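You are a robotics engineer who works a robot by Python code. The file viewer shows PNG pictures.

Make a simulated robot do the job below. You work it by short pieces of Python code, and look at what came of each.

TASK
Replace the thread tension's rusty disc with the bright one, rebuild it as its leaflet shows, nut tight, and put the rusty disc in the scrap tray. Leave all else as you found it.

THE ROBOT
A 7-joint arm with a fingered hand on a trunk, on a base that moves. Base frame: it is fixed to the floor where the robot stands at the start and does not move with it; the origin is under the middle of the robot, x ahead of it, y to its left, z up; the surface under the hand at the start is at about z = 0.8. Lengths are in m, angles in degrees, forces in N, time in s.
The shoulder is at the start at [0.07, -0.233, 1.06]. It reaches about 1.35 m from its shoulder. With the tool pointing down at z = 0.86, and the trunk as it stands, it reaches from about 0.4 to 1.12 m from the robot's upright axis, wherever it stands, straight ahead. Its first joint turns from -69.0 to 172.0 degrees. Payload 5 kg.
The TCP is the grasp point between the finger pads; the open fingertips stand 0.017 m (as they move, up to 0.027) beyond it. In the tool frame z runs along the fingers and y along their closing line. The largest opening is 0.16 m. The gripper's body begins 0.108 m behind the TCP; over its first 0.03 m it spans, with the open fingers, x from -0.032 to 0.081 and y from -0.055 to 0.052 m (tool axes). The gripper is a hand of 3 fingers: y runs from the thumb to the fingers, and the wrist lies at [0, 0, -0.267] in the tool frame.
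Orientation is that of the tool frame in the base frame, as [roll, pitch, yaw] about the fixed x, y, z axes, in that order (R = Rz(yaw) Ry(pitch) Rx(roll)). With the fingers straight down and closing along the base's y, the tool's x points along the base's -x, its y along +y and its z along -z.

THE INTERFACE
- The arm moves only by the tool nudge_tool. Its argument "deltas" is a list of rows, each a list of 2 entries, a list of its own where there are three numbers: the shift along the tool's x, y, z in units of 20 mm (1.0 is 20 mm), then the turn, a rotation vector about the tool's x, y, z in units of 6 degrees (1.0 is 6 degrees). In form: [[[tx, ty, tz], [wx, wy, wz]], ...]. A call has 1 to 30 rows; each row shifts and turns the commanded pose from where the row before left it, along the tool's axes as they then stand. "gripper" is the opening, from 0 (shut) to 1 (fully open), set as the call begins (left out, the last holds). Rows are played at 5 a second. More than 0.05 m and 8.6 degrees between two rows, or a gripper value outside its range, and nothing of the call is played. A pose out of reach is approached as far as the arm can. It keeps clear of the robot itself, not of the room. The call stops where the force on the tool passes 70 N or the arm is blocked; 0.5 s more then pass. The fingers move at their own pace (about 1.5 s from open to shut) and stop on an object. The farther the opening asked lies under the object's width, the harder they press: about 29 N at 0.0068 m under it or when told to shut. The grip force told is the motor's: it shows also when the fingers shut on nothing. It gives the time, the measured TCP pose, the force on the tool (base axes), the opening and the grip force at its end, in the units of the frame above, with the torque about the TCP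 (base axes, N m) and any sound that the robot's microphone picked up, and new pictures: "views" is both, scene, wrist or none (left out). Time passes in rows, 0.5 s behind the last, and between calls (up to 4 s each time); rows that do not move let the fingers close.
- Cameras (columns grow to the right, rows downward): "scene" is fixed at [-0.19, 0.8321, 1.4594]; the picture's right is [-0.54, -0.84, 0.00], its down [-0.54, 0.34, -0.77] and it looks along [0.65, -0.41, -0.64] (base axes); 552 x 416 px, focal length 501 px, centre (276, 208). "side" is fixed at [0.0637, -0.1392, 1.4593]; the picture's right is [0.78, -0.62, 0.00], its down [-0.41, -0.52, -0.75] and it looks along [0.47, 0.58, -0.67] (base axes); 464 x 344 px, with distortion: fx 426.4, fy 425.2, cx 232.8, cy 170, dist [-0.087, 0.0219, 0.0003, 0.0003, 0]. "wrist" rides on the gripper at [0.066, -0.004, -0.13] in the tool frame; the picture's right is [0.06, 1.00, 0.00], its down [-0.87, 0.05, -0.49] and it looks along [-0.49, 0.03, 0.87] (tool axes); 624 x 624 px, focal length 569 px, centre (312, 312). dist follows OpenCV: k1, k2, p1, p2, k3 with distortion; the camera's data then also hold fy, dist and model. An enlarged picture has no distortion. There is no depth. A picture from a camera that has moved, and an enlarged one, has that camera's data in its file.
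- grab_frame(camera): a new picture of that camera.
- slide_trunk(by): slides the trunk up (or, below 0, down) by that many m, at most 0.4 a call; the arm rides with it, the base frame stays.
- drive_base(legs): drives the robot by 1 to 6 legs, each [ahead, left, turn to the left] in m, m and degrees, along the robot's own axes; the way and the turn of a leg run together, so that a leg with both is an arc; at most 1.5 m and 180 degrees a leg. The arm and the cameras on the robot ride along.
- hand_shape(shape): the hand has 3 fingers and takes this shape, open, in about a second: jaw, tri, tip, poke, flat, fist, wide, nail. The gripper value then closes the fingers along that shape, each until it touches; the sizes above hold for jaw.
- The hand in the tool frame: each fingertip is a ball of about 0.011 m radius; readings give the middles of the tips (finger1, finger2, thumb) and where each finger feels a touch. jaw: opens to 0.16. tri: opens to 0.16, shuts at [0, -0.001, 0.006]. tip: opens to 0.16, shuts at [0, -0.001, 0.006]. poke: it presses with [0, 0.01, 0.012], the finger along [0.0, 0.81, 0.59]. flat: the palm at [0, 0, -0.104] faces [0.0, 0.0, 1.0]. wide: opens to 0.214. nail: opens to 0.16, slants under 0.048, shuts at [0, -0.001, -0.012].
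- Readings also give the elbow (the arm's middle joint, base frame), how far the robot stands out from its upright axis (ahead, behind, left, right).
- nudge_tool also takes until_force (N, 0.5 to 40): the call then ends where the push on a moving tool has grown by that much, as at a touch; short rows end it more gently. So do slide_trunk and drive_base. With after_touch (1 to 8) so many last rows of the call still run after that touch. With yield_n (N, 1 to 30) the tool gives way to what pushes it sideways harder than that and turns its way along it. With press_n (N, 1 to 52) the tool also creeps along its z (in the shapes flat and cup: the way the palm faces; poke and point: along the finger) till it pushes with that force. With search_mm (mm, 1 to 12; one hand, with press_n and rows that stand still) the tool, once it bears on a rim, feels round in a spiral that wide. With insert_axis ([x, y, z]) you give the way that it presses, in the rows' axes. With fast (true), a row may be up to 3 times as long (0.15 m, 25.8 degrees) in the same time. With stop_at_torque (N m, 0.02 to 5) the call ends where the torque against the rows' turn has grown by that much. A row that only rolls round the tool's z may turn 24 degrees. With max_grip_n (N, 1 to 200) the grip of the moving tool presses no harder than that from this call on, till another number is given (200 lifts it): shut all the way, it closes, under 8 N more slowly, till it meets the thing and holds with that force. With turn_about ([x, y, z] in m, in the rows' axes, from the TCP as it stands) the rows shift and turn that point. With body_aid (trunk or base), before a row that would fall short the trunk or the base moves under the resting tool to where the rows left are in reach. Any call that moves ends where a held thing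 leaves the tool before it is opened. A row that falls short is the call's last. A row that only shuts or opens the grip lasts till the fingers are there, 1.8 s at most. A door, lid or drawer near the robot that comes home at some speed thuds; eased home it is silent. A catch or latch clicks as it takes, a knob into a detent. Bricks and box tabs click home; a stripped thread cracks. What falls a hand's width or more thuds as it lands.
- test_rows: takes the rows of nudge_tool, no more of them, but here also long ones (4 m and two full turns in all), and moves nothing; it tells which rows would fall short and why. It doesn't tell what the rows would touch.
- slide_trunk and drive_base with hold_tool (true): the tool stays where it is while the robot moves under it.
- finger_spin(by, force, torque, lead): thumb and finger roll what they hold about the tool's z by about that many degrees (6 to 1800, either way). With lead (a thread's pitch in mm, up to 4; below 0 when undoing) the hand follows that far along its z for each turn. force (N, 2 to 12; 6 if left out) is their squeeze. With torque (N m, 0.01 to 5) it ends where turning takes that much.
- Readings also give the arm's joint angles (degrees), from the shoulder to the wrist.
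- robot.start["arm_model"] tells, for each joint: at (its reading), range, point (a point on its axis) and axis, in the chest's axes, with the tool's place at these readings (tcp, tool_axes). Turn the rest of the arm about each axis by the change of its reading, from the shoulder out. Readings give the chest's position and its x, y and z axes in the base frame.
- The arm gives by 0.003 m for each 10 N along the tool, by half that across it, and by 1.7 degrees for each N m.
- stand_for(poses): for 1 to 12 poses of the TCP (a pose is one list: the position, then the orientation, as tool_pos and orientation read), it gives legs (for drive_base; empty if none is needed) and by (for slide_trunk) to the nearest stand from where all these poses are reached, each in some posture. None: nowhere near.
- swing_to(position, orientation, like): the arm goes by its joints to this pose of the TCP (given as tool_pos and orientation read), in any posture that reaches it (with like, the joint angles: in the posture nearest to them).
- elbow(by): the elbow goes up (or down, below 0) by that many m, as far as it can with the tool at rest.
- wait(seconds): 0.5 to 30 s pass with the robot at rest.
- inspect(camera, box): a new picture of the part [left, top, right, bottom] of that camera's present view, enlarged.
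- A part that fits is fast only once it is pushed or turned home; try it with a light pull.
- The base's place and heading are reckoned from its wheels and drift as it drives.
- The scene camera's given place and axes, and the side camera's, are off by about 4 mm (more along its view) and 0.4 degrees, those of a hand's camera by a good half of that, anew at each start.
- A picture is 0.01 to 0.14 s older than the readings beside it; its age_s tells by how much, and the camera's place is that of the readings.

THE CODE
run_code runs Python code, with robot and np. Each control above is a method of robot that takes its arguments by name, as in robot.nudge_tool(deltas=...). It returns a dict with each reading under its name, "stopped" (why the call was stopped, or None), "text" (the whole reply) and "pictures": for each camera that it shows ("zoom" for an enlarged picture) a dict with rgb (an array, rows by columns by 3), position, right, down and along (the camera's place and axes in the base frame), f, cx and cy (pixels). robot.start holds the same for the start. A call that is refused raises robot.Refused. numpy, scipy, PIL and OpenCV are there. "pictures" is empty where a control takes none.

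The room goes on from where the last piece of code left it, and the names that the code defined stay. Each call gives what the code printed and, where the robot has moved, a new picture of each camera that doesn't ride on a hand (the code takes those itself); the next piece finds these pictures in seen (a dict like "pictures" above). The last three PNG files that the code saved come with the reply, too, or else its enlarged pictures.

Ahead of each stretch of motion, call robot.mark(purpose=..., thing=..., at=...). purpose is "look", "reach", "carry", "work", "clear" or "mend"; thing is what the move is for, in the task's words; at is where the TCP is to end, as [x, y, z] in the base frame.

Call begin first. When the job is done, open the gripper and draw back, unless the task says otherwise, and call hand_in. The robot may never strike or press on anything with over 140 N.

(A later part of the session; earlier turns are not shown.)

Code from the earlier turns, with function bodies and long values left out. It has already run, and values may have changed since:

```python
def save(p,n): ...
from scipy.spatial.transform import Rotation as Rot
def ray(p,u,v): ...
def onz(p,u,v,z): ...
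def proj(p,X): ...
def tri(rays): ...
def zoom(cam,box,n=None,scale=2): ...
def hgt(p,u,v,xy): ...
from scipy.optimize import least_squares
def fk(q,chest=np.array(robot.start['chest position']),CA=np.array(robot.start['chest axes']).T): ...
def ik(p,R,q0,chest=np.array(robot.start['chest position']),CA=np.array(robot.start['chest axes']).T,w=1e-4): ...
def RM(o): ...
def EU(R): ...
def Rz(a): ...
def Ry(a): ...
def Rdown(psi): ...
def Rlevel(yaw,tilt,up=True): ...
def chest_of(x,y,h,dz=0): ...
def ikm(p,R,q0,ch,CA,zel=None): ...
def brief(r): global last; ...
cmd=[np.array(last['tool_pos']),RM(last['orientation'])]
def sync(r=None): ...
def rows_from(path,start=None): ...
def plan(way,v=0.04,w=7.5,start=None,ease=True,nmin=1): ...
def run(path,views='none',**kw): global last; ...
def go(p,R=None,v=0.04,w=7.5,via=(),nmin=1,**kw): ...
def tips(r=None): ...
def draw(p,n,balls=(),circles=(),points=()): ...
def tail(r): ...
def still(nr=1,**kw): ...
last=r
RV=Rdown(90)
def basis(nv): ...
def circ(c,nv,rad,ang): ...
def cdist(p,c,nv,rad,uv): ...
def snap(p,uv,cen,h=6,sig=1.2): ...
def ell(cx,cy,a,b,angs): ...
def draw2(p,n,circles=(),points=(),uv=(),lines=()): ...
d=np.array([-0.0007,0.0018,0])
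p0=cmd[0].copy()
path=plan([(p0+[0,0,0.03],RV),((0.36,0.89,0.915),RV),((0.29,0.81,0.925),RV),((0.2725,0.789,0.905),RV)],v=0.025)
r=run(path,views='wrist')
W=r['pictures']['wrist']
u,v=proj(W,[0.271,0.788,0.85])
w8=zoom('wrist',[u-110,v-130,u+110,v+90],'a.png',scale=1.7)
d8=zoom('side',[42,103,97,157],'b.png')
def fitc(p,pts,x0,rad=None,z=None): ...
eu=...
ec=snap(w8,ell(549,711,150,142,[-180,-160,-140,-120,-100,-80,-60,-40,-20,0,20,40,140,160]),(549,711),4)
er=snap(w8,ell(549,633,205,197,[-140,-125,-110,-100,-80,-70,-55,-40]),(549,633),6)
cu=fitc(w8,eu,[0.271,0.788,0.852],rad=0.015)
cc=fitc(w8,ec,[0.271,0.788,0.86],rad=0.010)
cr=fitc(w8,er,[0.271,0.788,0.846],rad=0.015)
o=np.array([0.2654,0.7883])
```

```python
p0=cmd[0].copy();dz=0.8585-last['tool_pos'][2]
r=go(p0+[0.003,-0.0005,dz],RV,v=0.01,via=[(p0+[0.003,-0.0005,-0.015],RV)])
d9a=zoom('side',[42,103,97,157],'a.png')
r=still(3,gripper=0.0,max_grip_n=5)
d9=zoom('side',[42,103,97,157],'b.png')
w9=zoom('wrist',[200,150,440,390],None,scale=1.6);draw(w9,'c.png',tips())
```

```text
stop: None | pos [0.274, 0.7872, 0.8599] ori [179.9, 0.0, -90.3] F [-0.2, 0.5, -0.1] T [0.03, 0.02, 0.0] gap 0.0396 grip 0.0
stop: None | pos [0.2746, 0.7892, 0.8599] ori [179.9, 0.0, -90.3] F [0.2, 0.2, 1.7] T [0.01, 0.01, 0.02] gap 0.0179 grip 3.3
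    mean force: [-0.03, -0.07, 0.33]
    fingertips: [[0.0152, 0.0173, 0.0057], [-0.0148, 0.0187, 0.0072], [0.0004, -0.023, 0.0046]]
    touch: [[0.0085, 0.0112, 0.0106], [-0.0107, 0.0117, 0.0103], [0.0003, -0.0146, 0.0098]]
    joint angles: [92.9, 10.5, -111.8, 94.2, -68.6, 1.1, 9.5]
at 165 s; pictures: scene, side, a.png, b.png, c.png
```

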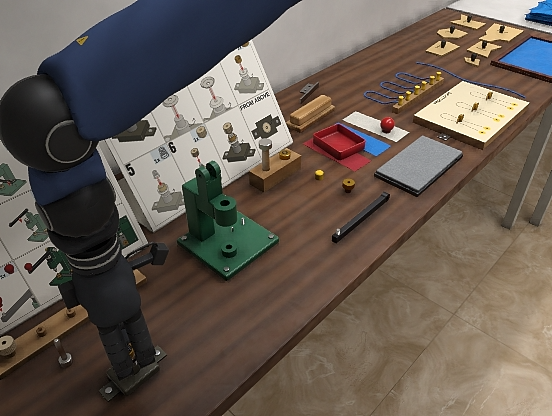

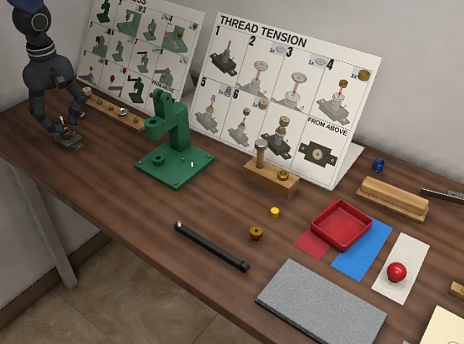

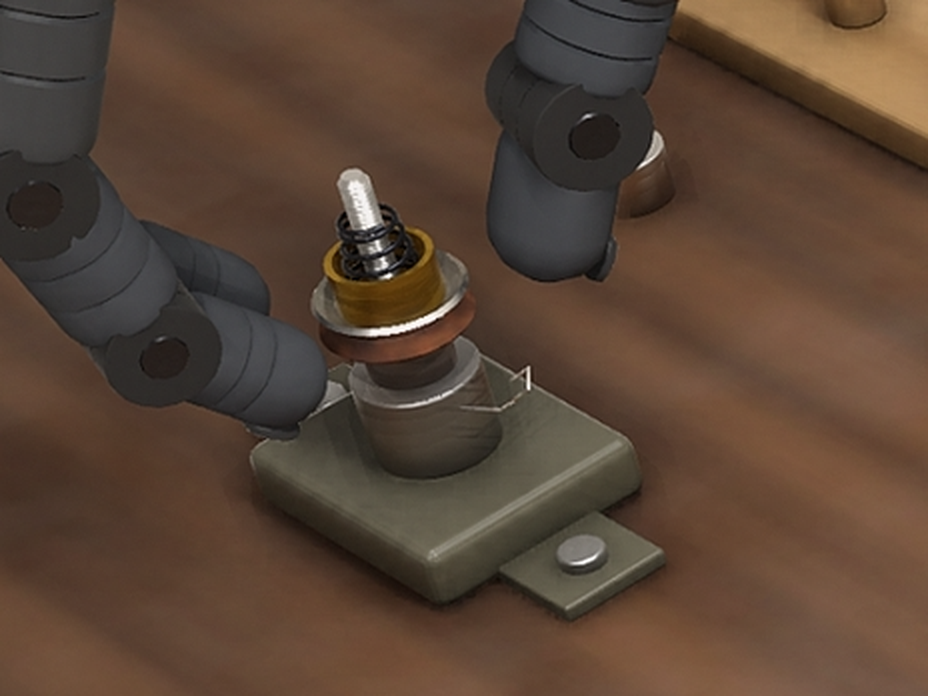

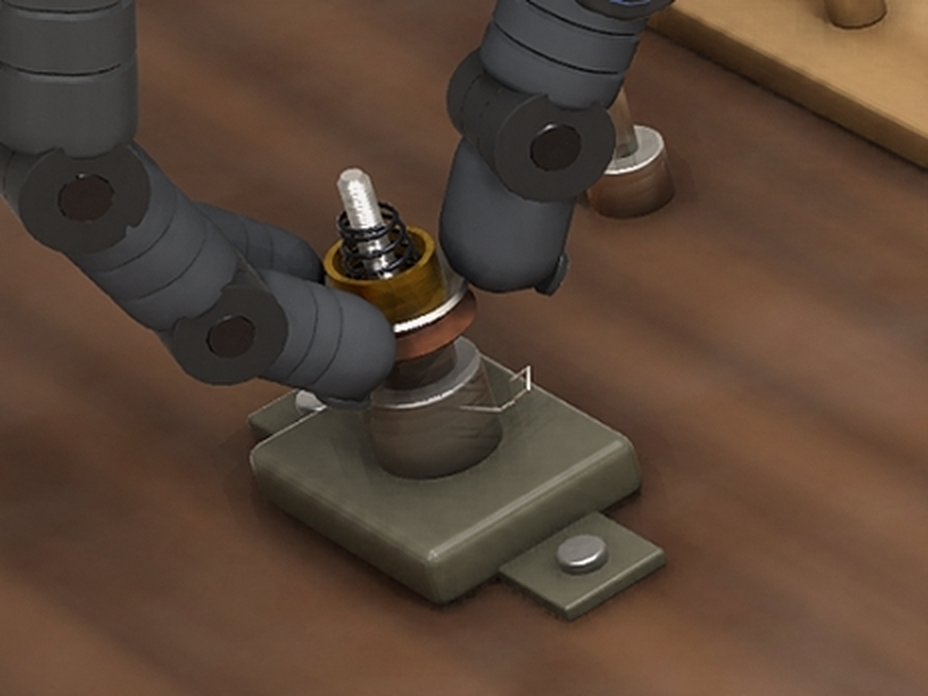

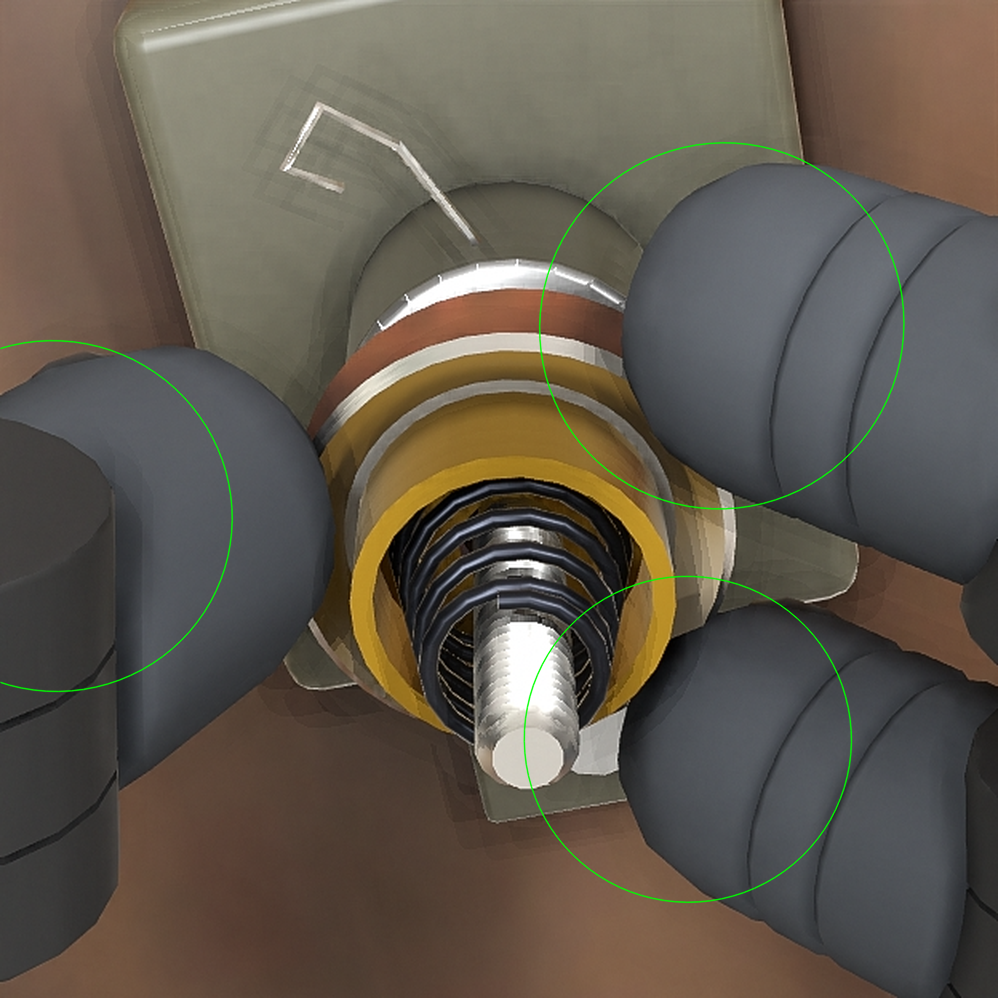

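```python
def camtool(p,r=None):
    r=r or last;return (RM(r['orientation']).T@(np.array(p['position'])-np.array(r['tool_pos']))).round(4)
print(camtool(w9),camtool(robot.start['pictures']['wrist'],robot.start))
for i in range(3):
    g=robot.grab_frame(camera='wrist');print(g.get('tool_pos'),g['pictures']['wrist']['position'],g['pictures']['wrist']['along'])
r=go(cmd[0]+[0,0,-0.0035],RV,nmin=3,gripper=0.2)
r=still(3,gripper=0.0,max_grip_n=5,views='wrist');print(camtool(r['pictures']['wrist']))
d9=zoom('side',[42,103,97,157],'b.png')
w9=zoom('wrist',[200,150,440,390],None,scale=1.6);draw(w9,'c.png',tips());print(camtool(w9))
```

```text
[ 0.0665 -0.0015 -0.1299] [ 0.0673 -0.0032 -0.1285]
None [0.276  0.7227 0.9898] [-0.0311  0.4909 -0.8707]
None [0.276  0.7227 0.9898] [-0.0311  0.4909 -0.8707]
None [0.276  0.7227 0.9898] [-0.0311  0.4909 -0.8707]
stop: None | pos [0.2737, 0.7879, 0.8552] ori [179.9, 0.0, -90.3] F [0.1, -0.4, -0.1] T [-0.01, -0.01, -0.02] gap 0.0317 grip 0.1
stop: None | pos [0.2739, 0.7878, 0.8553] ori [179.9, 0.0, -90.3] F [1.0, 0.3, 0.1] T [-0.02, -0.06, 0.02] gap 0.0186 grip 4.7
    mean force: [0.27, 0.06, 0.19]
    fingertips: [[0.0153, 0.0176, 0.0062], [-0.0149, 0.02, 0.007], [-0.0003, -0.0218, 0.005]]
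    touch: [[0.0081, 0.013, 0.0043], [-0.0104, 0.0122, 0.0045], [0.0004, -0.0132, 0.0064]]
    joint angles: [92.6, 10.4, -111.9, 94.0, -68.5, 0.9, 9.4]
[ 0.0662 -0.0031 -0.1305]
[ 0.0662 -0.0032 -0.1305]
at 168 s; pictures: scene, side, b.png, c.png
```

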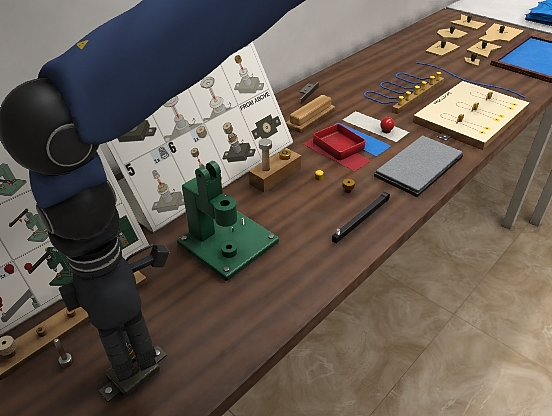

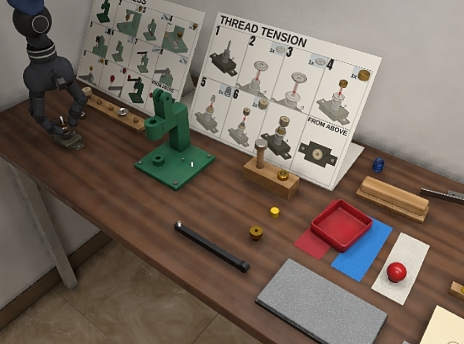

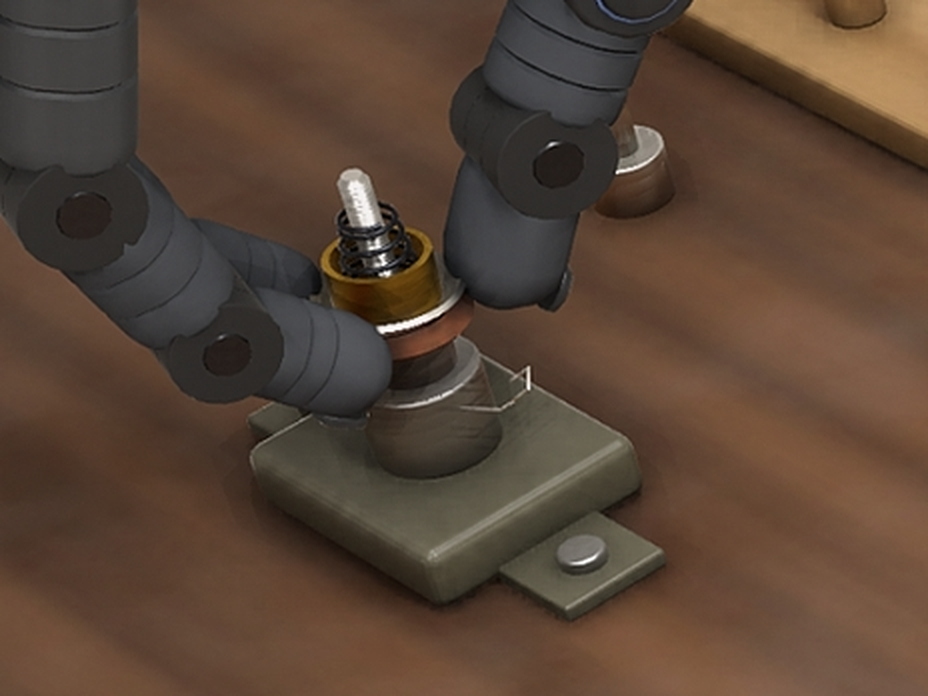

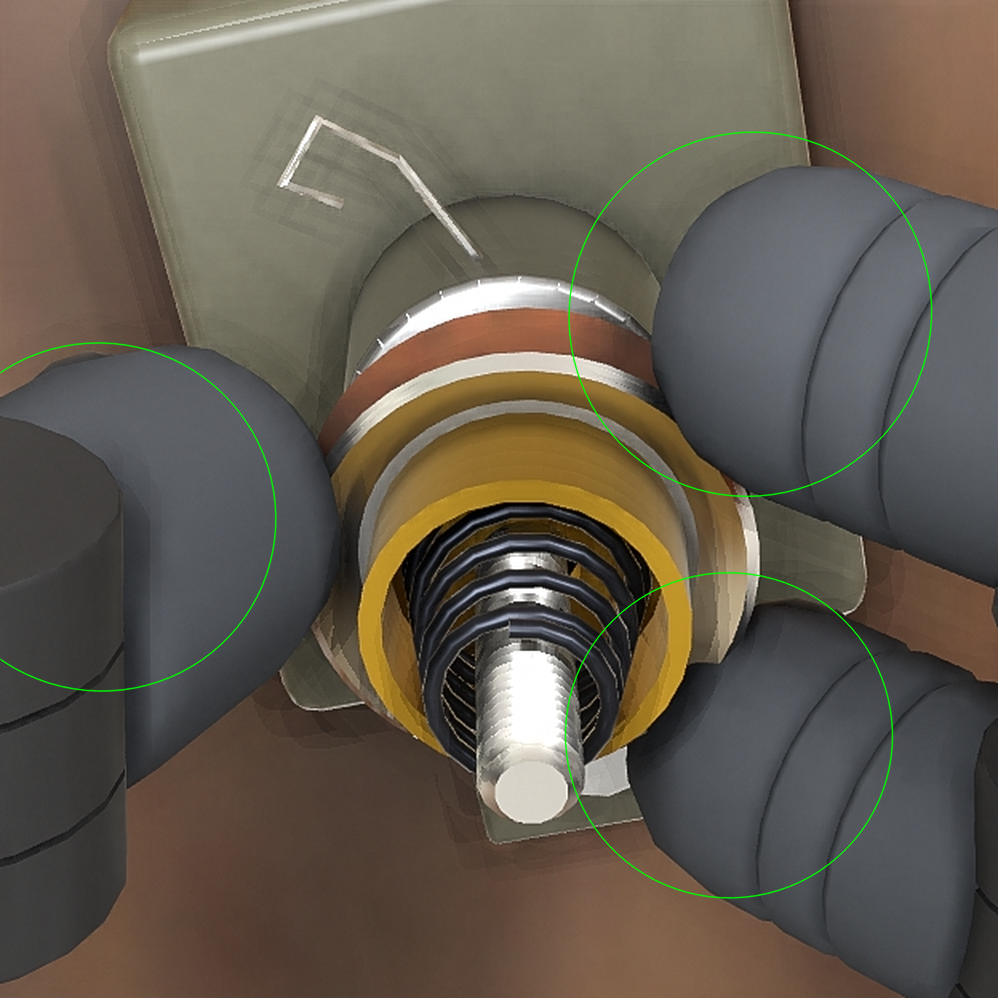

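```python
stack_grip=dict(last);stack_cmd=cmd[0].copy();stack_cam=w9
robot.mark(purpose='carry',thing='upper disc with cup and spring, to the rack',at=[0.418,0.838,0.83])
r=go(cmd[0]+[0,0,0.012],RV,v=0.004);tail(r)
d10=zoom('side',[42,103,97,157],'a.png')
w10=zoom('wrist',[200,150,440,390],'b.png',scale=1.6)
```

```text
stop: None | pos [0.2746, 0.7874, 0.8676] ori [179.9, 0.0, -90.3] F [-0.9, 0.6, -0.9] T [0.01, 0.03, 0.01] gap 0.0163 grip 4.0
    fingertips: [[0.0149, 0.0165, 0.0046], [-0.0147, 0.017, 0.0052], [0.0003, -0.0185, 0.0037]]
    touch: [[0.0073, 0.0117, 0.0101], [-0.009, 0.0101, 0.0053], [-0.0007, -0.0082, 0.0033]]
    joint angles: [93.3, 10.6, -111.4, 94.5, -69.1, 1.4, 9.7]
at 169 s; pictures: scene, side, a.png, b.png
```

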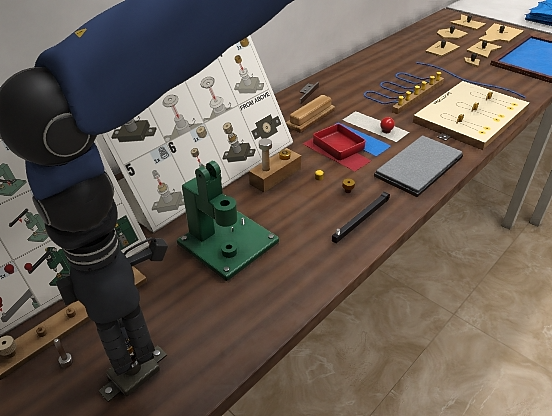

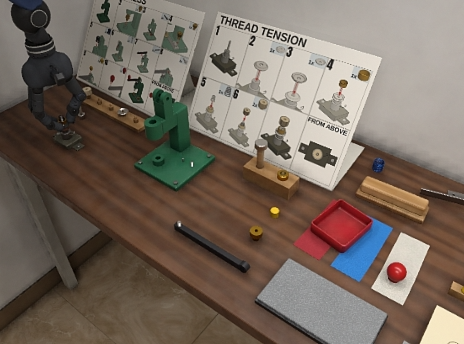

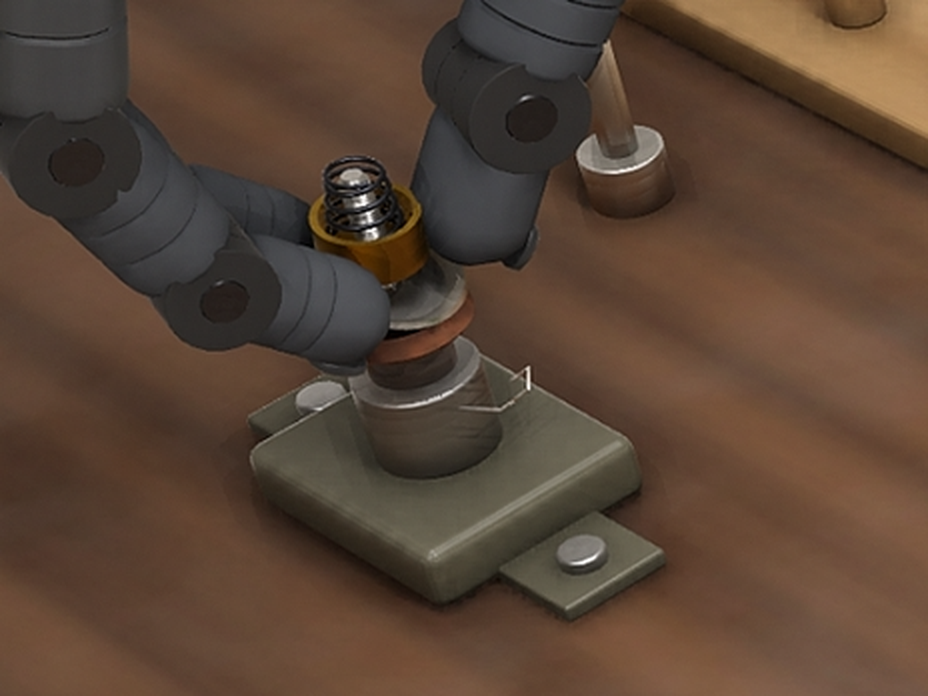

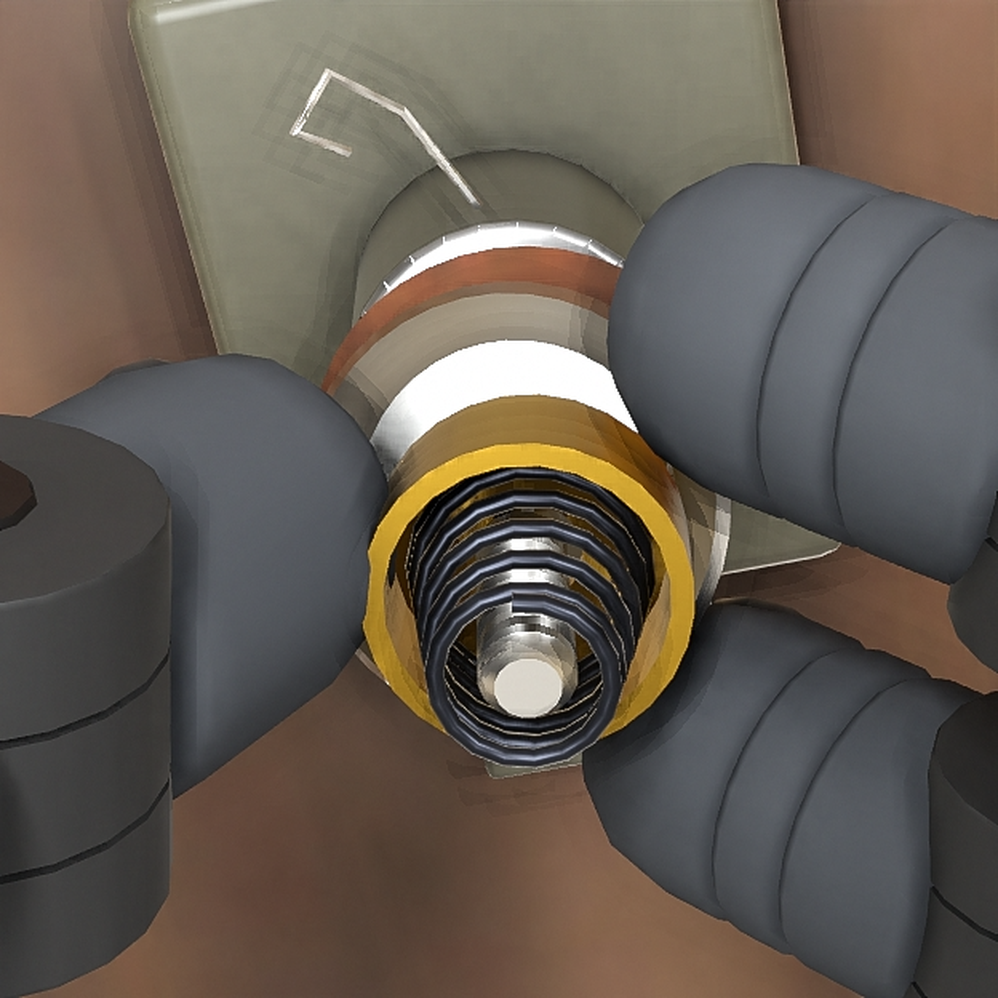

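```python
MOUNT=np.array([0.0663,-0.0035,-0.1300])
_w=robot.start['pictures']['wrist'];_R=RM(robot.start['orientation'])
RCT=_R.T@np.stack([_w['right'],_w['down'],_w['along']],1)
def toolof(p):
    R=np.stack([p['right'],p['down'],p['along']],1)@np.linalg.inv(RCT);R=Rot.from_matrix(R).as_matrix();return np.array(p['position'])-R@MOUNT,R
def fit5(p,sets,x0,prior=0.0):
    """sets: (points, radius, height along the normal); gives centre and normal"""
    def un(x):
        nv=np.array([x[3],x[4],1.]);return x[:3],nv/np.linalg.norm(nv)
    def f(x):
        c,nv=un(x);return np.concatenate([cdist(p,c+h*nv,nv,rad,pts) for pts,rad,h in sets]+[prior*x[3:]])
    s=least_squares(f,list(x0)+[0,0],x_scale=[1e-3]*3+[.01]*2,loss='soft_l1');c,nv=un(s.x);return c,nv,np.abs(s.fun).mean()
ec=snap(w10,ell(529,597,165,153,[-170,-150,-130,-110,-90,-70,-50,-30,-10,10,30,50,130,150]),(529,597),6)
c,nv,e=fit5(w10,[(ec,0.010,0)],[0.27,0.79,0.868],prior=20);tp,tR=toolof(w10);print(c,nv,e,tp,c-tp,cmd[0])
off=c-tp
peg3=np.array([0.4161,0.8407,0.8205])
dcmd=cmd[0]-tp
tgt=np.array([peg3[0]-off[0],peg3[1]-off[1],0.856])+dcmd
p0=cmd[0].copy()
path=plan([(p0+[0,0,0.028],RV)],v=0.006,ease=False)
path+=plan([((0.31,0.80,0.905),RV),((0.39,0.83,0.895),RV),(tgt,RV)],start=path[-1],v=0.016)
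r=run(path,views='wrist');tail(r)
w11=zoom('wrist',[200,130,420,350],'a.png',scale=1.6)
d11=zoom('side',[75,80,135,125],'b.png')
s11=zoom('scene',[95,335,160,395],'c.png')
```

```text
[0.26884195 0.78889705 0.87281847] [ 0.05616574 -0.10096879  0.99330293] 0.9265151546504524 [0.27307095 0.78984075 0.86858072] [-0.004229   -0.0009437   0.00423775] [0.2755 0.7885 0.8673]
stop: None | pos [0.4213, 0.84, 0.8541] ori [179.9, 0.0, -90.2] F [0.9, -0.4, 0.1] T [0.02, -0.03, -0.04] gap 0.0111 grip 3.7
    fingertips: [[0.0152, 0.0139, 0.0059], [-0.0149, 0.0151, 0.0054], [0.0003, -0.0168, 0.0039]]
    touch: [[0.007, 0.0089, 0.0035], [-0.0089, 0.009, 0.006], [-0.0015, -0.0074, 0.0062]]
    joint angles: [91.3, 3.2, -113.4, 66.7, -68.9, 10.1, -8.7]
at 173 s; pictures: scene, side, a.png, b.png, c.png
```

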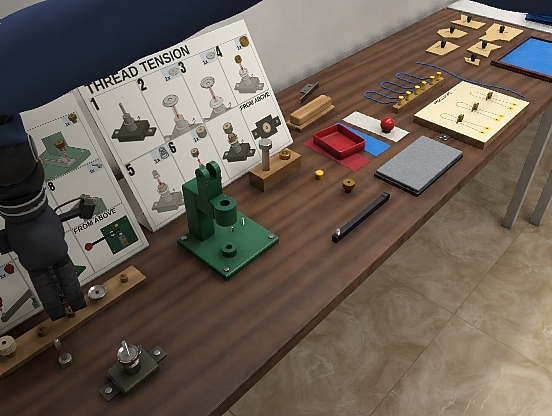

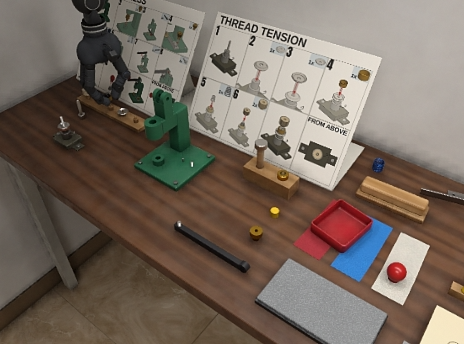

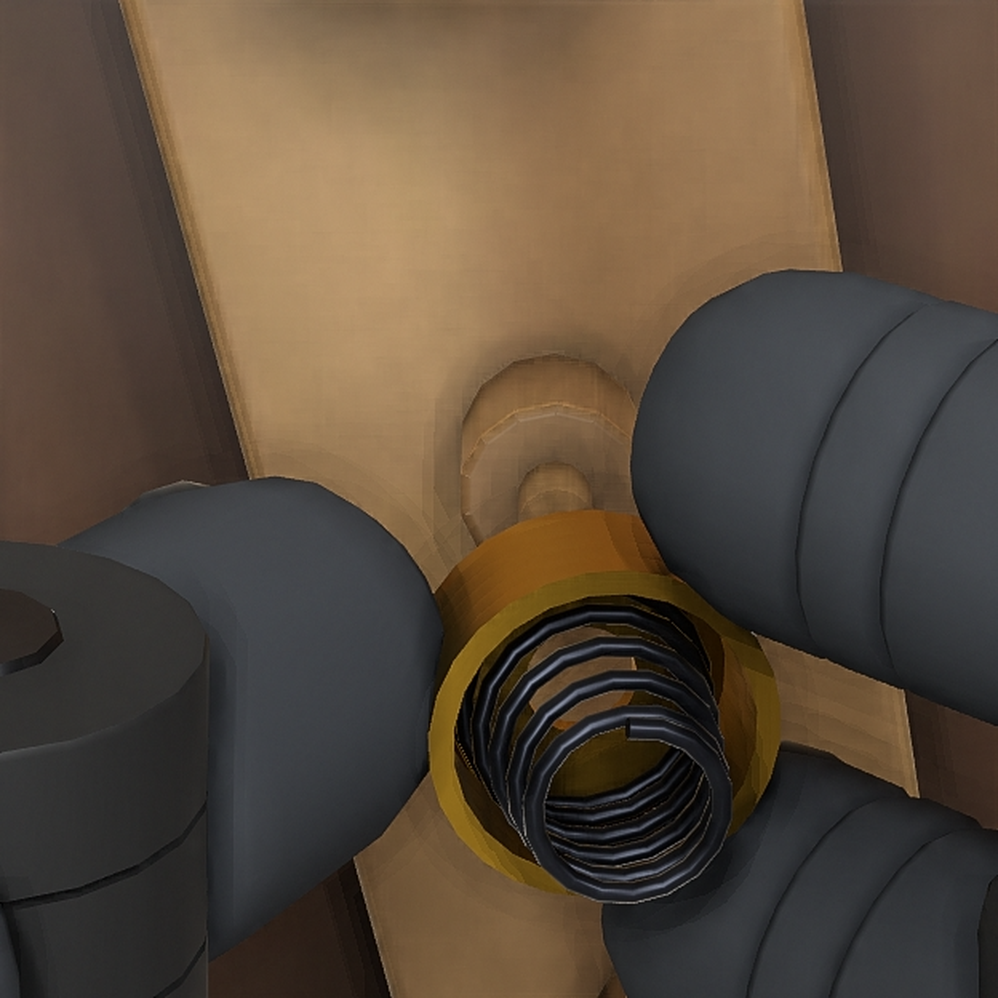

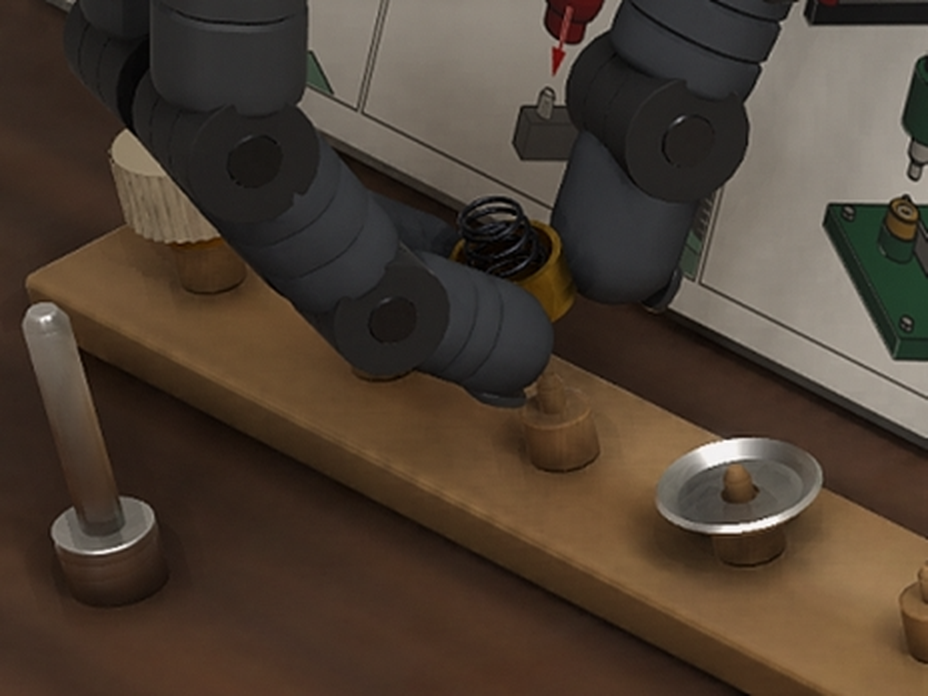

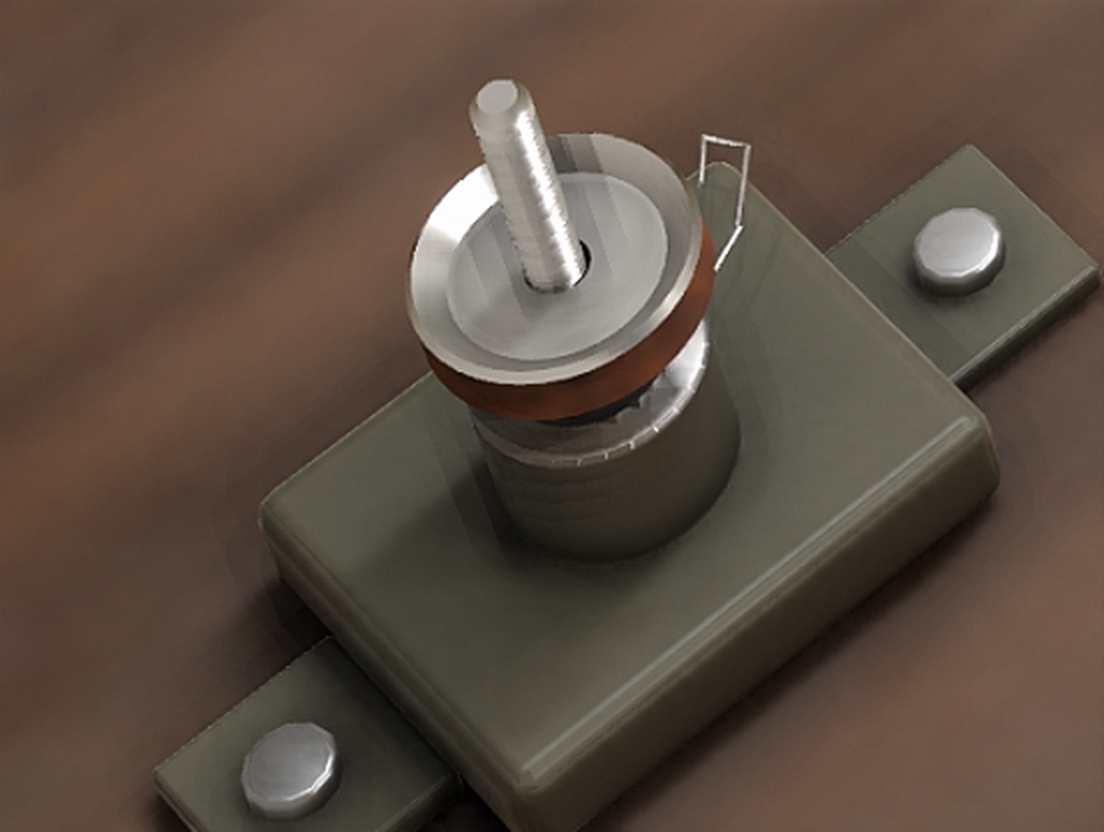

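```python
et=snap(w11,[(432,740),(440,686),(465,642),(505,602),(550,579),(600,570),(650,576),(690,591),(760,650),(776,690),(779,725),(768,775),(740,825),(440,795),(470,845),(510,876),(550,891)],(605,730),6)
eb=snap(w11,[(437,592),(460,564),(490,537),(530,517),(575,509),(615,511)],(580,660),6)
eh=snap(w11,[(545,650),(585,628),(620,635),(636,672),(560,722),(585,724)],(583,677),3)
def f(x):
    c=x[:3];nv=np.array([x[3],x[4],1.]);nv/=np.linalg.norm(nv)
    return np.r_[cdist(w11,c,nv,0.010,et),cdist(w11,c-nv*x[5],nv,0.010,eb),(x[5]-0.010)*3000]
s=least_squares(f,[0.413,0.843,0.858,0,0,0.01],x_scale=[1e-3]*3+[.01]*2+[1e-3],loss='soft_l1');print(s.x,np.abs(s.fun).mean())
c=s.x[:3];nv=np.array([s.x[3],s.x[4],1.]);nv/=np.linalg.norm(nv);cb=c-nv*s.x[5];print('bottom',cb,'tilt',np.degrees(np.arccos(nv[2])))
ep=snap(w11,[(462,480),(468,452),(484,428),(508,412),(540,403),(575,403),(605,412),(464,505),(472,530)],(553,485),4)
epb=snap(w11,[(466,408),(484,378),(510,360),(540,352),(575,354),(605,366)],(553,435),4)
for zt in(0.819,0.8205,0.822):
    f=lambda x:np.r_[cdist(w11,[x[0],x[1],zt],[0,0,1],x[2],ep),cdist(w11,[x[0],x[1],zt-x[3]],[0,0,1],x[2],epb)]
    s=least_squares(f,[0.416,0.84,0.0064,0.008],x_scale=1e-3,loss='soft_l1');print(zt,s.x.round(4),np.abs(s.fun).mean().round(2))
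draw2(w11,'a.png',[(c,nv,.01),(cb,nv,.01),(cb+nv*0.0015,nv,.0033),([s.x[0],s.x[1],zt],[0,0,1],s.x[2])],uv=list(et)+list(eb)+list(ep))
print(toolof(w11)[0],cmd[0])
```

```text
[ 0.41445414  0.84091032  0.85668515 -0.13386396 -0.05640761  0.00993386] 0.45702208335107364
bottom [0.41577012 0.84146484 0.84685446] tilt 8.26515272585043
0.819 [0.4167 0.8415 0.0064 0.0099] 1.25
0.8205 [0.4167 0.8408 0.0063 0.0098] 1.25
0.822 [0.4168 0.8402 0.0062 0.0097] 1.25
[0.42054005 0.84104323 0.85538003] [0.42275805 0.84030295 0.85471928]
at 173 s; pictures: a.png
```

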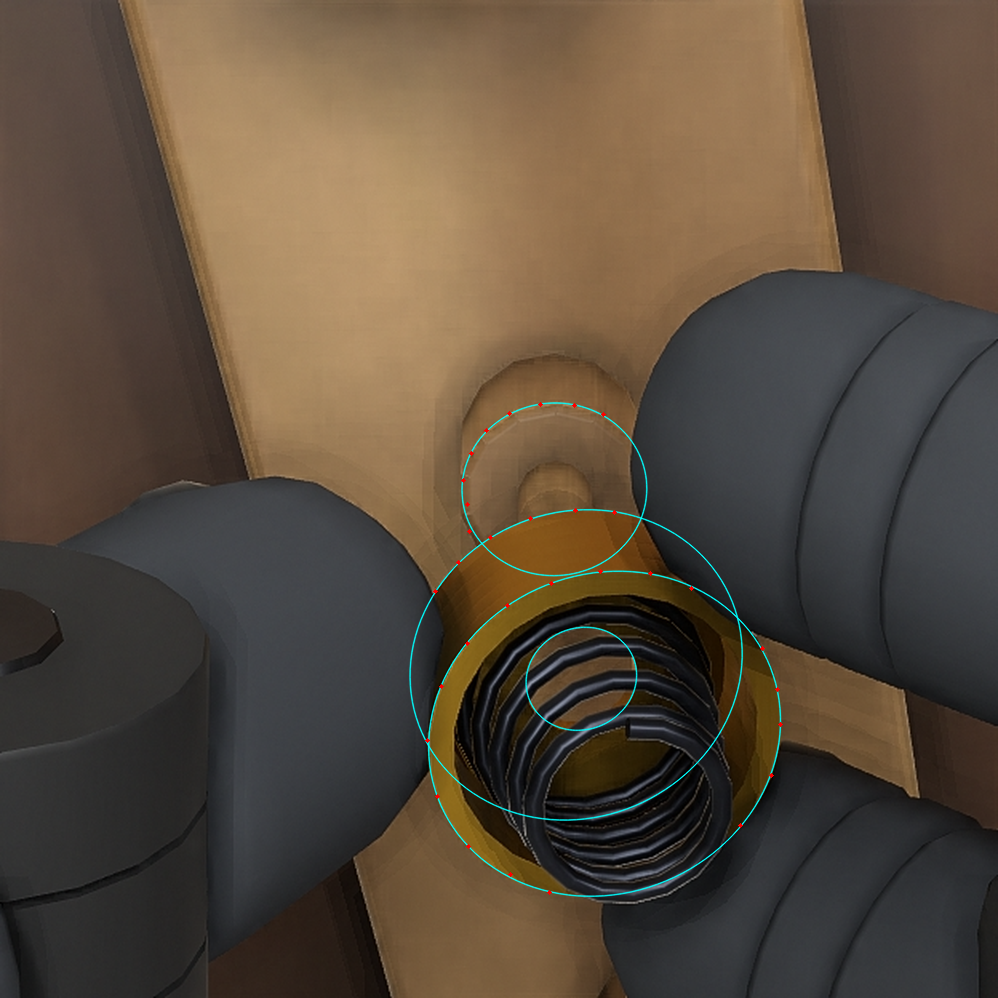

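```python
p0=cmd[0].copy();d=np.array([0.0009,0,0])
path=plan([(p0+d+[0,0,-0.014],RV)],v=0.005,ease=False)
path+=plan([(p0+d+[0,0,-0.027],RV)],v=0.002,start=path[-1],ease=False)
def run(path,views='none',**kw):
    global last
    for i in range(0,len(path),30):
        part=path[i:i+30];st=(cmd[0].copy(),cmd[1].copy())
        r=robot.nudge_tool(deltas=rows_from(part),views=views,**kw);last=r
        if r['stopped'] or 'press_n' in kw or 'yield_n' in kw:
            if r['stopped'] and "lies on the row's line" in r['stopped']:
                k=int(r['stopped'].split('row ')[1].split(':')[0].split()[0])-1
                a=(part[k-1] if k else st);b=part[k];dd=b[0]-a[0]
                u=np.clip((np.array(r['tool_pos'])-a[0])@dd/max(dd@dd,1e-12),-3,1)
                cmd[0],cmd[1]=a[0]+u*dd,b[1]
            else: sync(r)
            if r['stopped']: break
        else: cmd[0],cmd[1]=part[-1]
    brief(r);return r
r=run(path,until_force=2.0);tail(r)
w12=zoom('wrist',[200,150,420,370],'a.png',scale=1.6)
d12=zoom('side',[75,80,135,125],'b.png')
```

```text
stop: stopped in row 10: the force on the tool changed by as much as was asked; the commanded pose now lies on the row's line, as far along as the tool got | pos [0.4222, 0.8407, 0.8321] ori [180.0, 0.0, -90.2] F [-0.4, -1.9, -0.1] T [-0.03, 0.0, 0.04] gap 0.0108 grip 4.3
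    fingertips: [[0.0148, 0.0125, 0.0051], [-0.0153, 0.0136, 0.0066], [-0.0002, -0.0169, 0.0053]]
    touch: [[0.0077, 0.0088, 0.0057], [-0.0071, 0.0094, 0.007], [0.0002, -0.007, 0.0053]]
    joint angles: [89.8, 2.7, -114.0, 65.2, -67.9, 9.4, -9.4]
    stopped in row 10: the force on the tool changed by as much as was asked; the commanded pose now lies on the row's line, as far along as the tool got
at 175 s; pictures: scene, side, a.png, b.png
```

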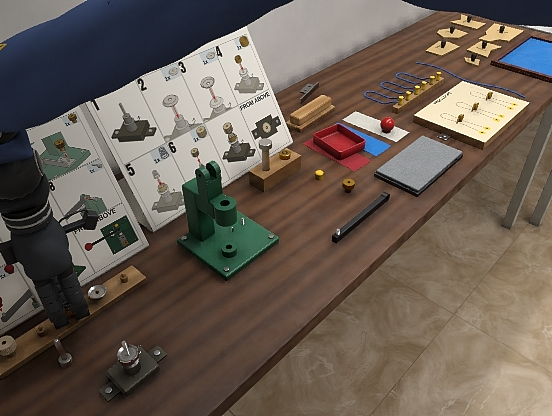

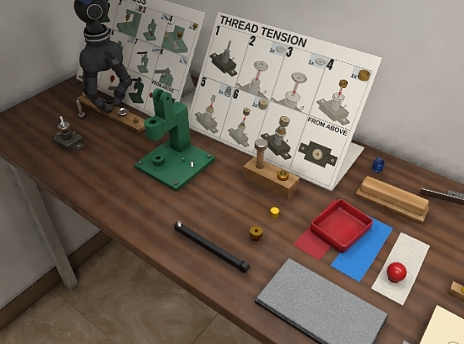

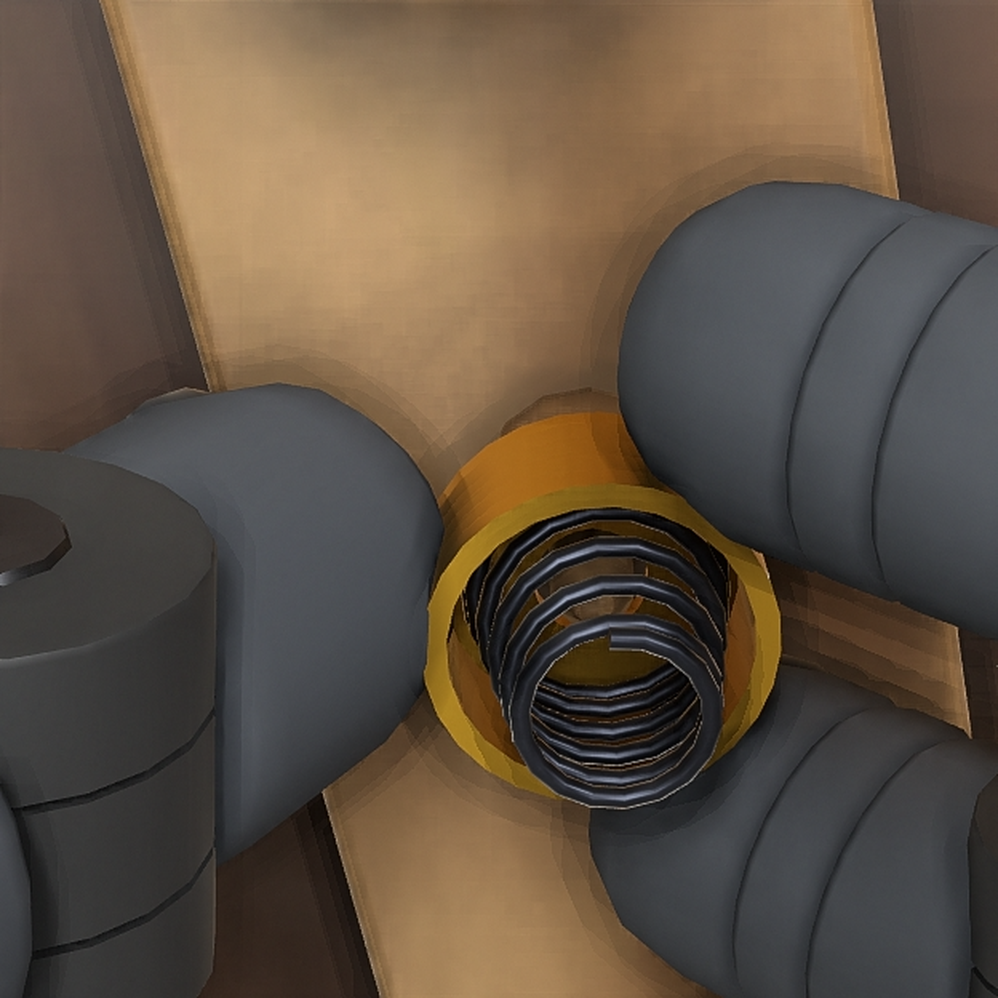

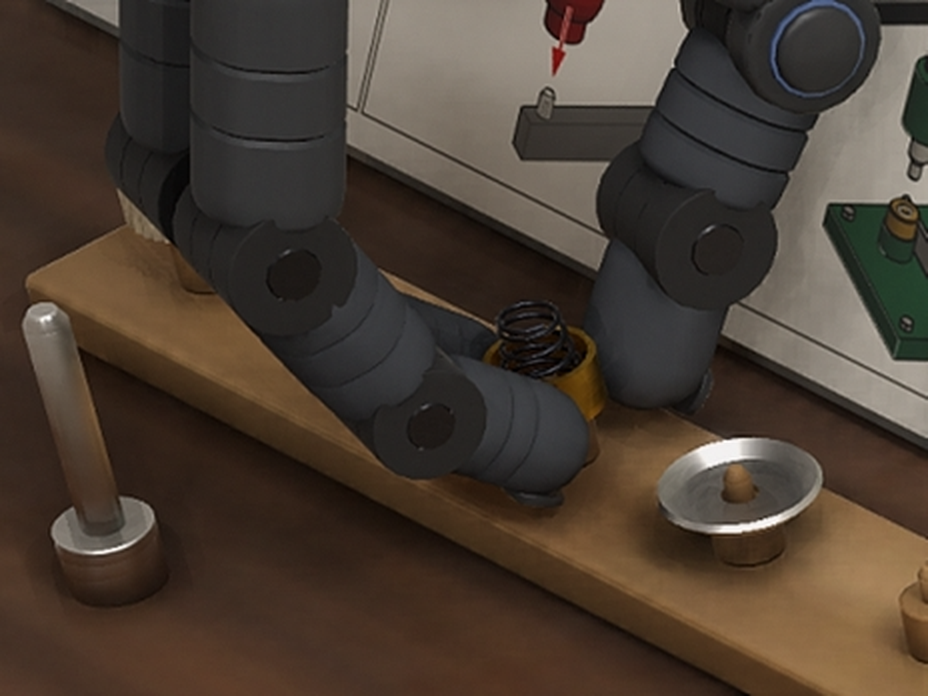

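```python
cup_park=dict(last);cup_cam=w12
robot.mark(purpose='clear',thing='cup with spring',at=[0.422,0.841,0.87])
r=still(2,gripper=0.24)
p0=cmd[0].copy()
robot.mark(purpose='reach',thing='upper disc',at=[0.274,0.788,0.856])
tp0=toolof(stack_cam)[0];print('stack grip tool pos',tp0,stack_cmd)
dcmd=cmd[0]-toolof(zoom('wrist',[200,150,420,370]))[0];print(dcmd)
tg=tp0+dcmd
path=plan([(p0+[0,0,0.04],RV),((0.37,0.825,0.905),RV),((0.295,0.795,0.912),RV),(tg+[0,0,0.045],RV),(tg+[0,0,0.014],RV)],v=0.025)
r=run(path);tail(r)
w13=zoom('wrist',[200,130,440,370],'a.png',scale=1.6)
d13=zoom('side',[40,80,140,155],'b.png')
print(toolof(w13)[0],cmd[0])
```

```text
stop: None | pos [0.423, 0.8398, 0.8318] ori [180.0, 0.0, -90.2] F [0.4, 0.4, 0.9] T [0.02, -0.01, 0.02] gap 0.037 grip 0.1
    mean force: [-0.15, -0.48, 0.09]
    fingertips: [[0.0155, 0.0297, 0.0074], [-0.0149, 0.0295, 0.0064], [0.0003, -0.0304, 0.0047]]
    joint angles: [89.8, 2.8, -113.9, 65.5, -67.9, 9.3, -9.3]
stack grip tool pos [0.27318838 0.78826007 0.85599304] [0.2755 0.7885 0.8553]
[ 0.00308944 -0.000618    0.00178064]
stop: None | pos [0.2728, 0.7884, 0.8722] ori [180.0, 0.0, -90.2] F [0.0, -0.9, -0.3] T [0.02, 0.02, 0.03] gap 0.0369 grip 0.0
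    fingertips: [[0.0155, 0.0297, 0.0074], [-0.0149, 0.0295, 0.0064], [0.0003, -0.0304, 0.0047]]
    joint angles: [94.7, 10.4, -112.0, 95.0, -68.6, 2.6, 10.3]
[0.27416195 0.78811874 0.87101558] [0.27627781 0.78764207 0.87177368]
at 180 s; pictures: scene, side, a.png, b.png
```

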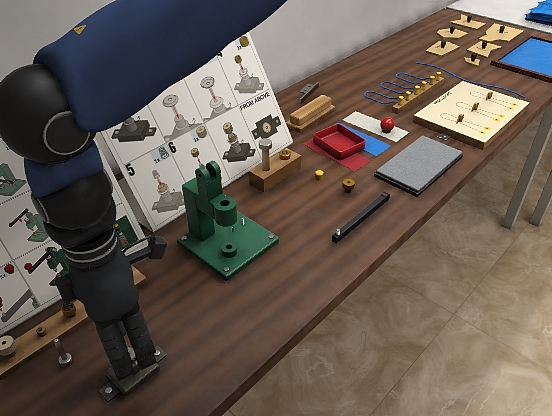

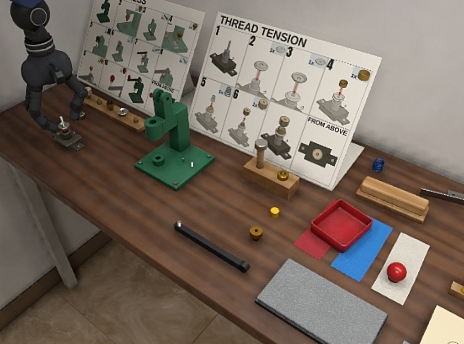

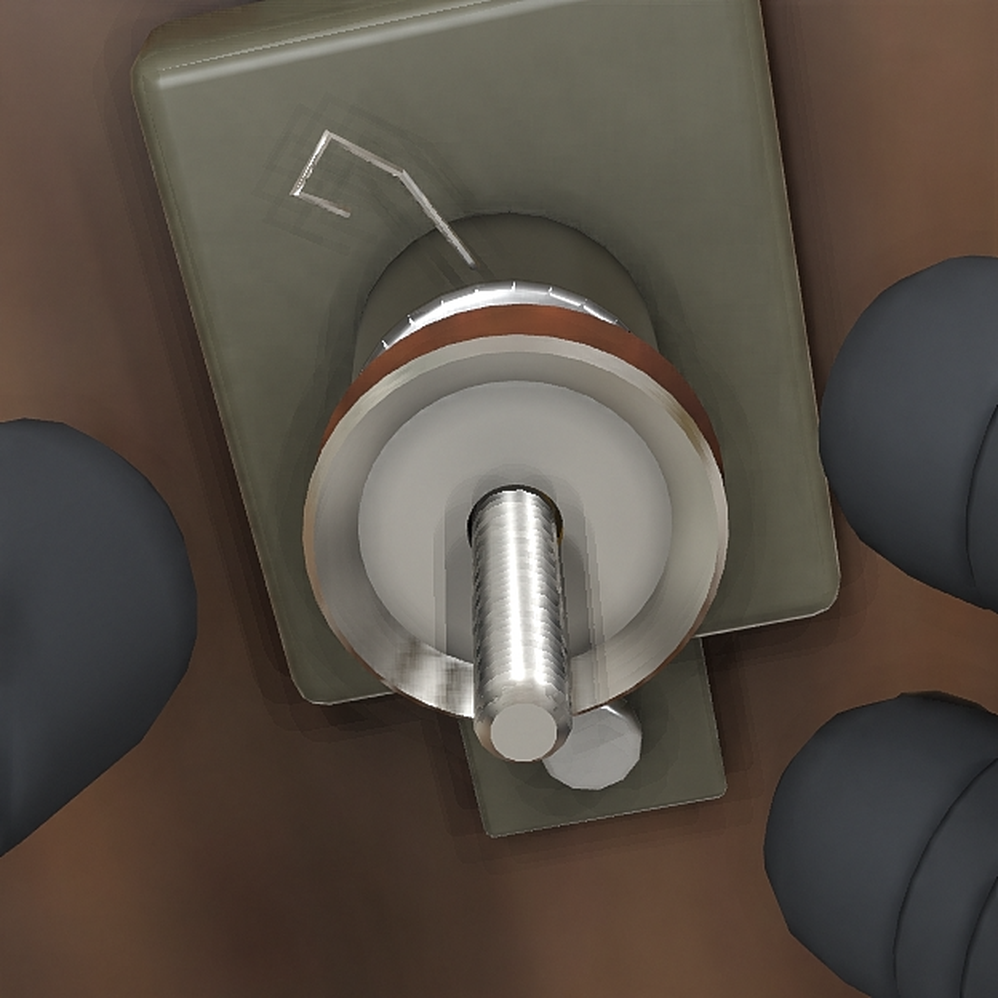

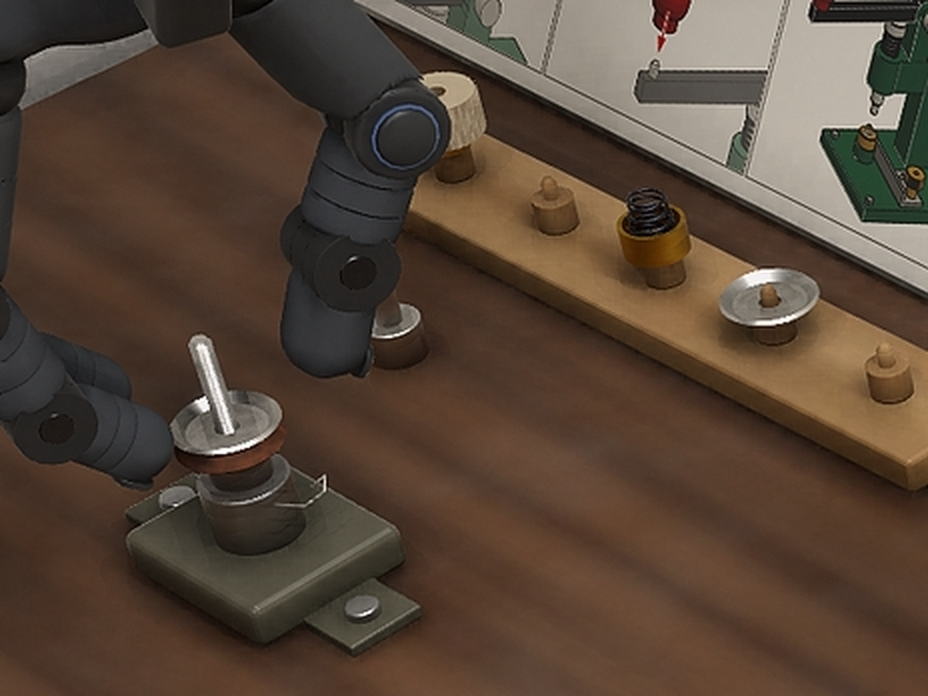

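```python
def look(n1='a.png',n2='b.png',sbox=[42,103,97,157]):
    w=zoom('wrist',[200,150,440,390],n1,scale=1.6);d=zoom('side',sbox,n2);print('tool',toolof(w)[0].round(4),'cmd',cmd[0].round(4));return w,d
r=go(cmd[0]+[-0.0005,0,-0.015],RV,v=0.006)
r=still(6,gripper=0.0,max_grip_n=2)
w14,d14=look('a.png',None)
robot.mark(purpose='carry',thing='upper disc, to the rack',at=[0.446,0.744,0.83])
r=go(cmd[0]+[0,0,0.008],RV,v=0.003);tail(r)
w15,d15=look('b.png','c.png')
```

```text
stop: None | pos [0.2757, 0.7889, 0.856] ori [180.0, 0.0, -90.2] F [0.0, 0.3, 0.3] T [-0.01, -0.03, -0.01] gap 0.0369 grip 0.1
stop: None | pos [0.2758, 0.7889, 0.8561] ori [180.0, 0.0, -90.2] F [1.4, -0.3, -0.5] T [-0.02, -0.04, -0.02] gap 0.0192 grip 2.1
    mean force: [0.96, -0.02, -0.05]
    fingertips: [[0.0151, 0.0204, 0.0061], [-0.0152, 0.0217, 0.0061], [-0.0002, -0.0223, 0.0051]]
    touch: [[0.0075, 0.0144, 0.0061], [-0.0087, 0.0143, 0.0061], [-0.0019, -0.0125, 0.0057]]
    joint angles: [93.7, 10.3, -112.5, 94.4, -68.0, 1.8, 9.9]
tool [0.2752 0.7896 0.8556] cmd [0.2758 0.7876 0.8568]
stop: None | pos [0.2735, 0.7881, 0.8644] ori [180.0, 0.0, -90.2] F [0.3, -0.4, 1.1] T [0.01, 0.01, -0.01] gap 0.0188 grip 1.7
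    fingertips: [[0.0151, 0.0204, 0.0061], [-0.0152, 0.0217, 0.0061], [0.0003, -0.0226, 0.0046]]
    joint angles: [94.2, 10.5, -112.1, 94.8, -68.5, 2.1, 10.1]
tool [0.2732 0.7894 0.8645] cmd [0.2758 0.7876 0.8648]
at 185 s; pictures: scene, side, a.png, b.png, c.png
```

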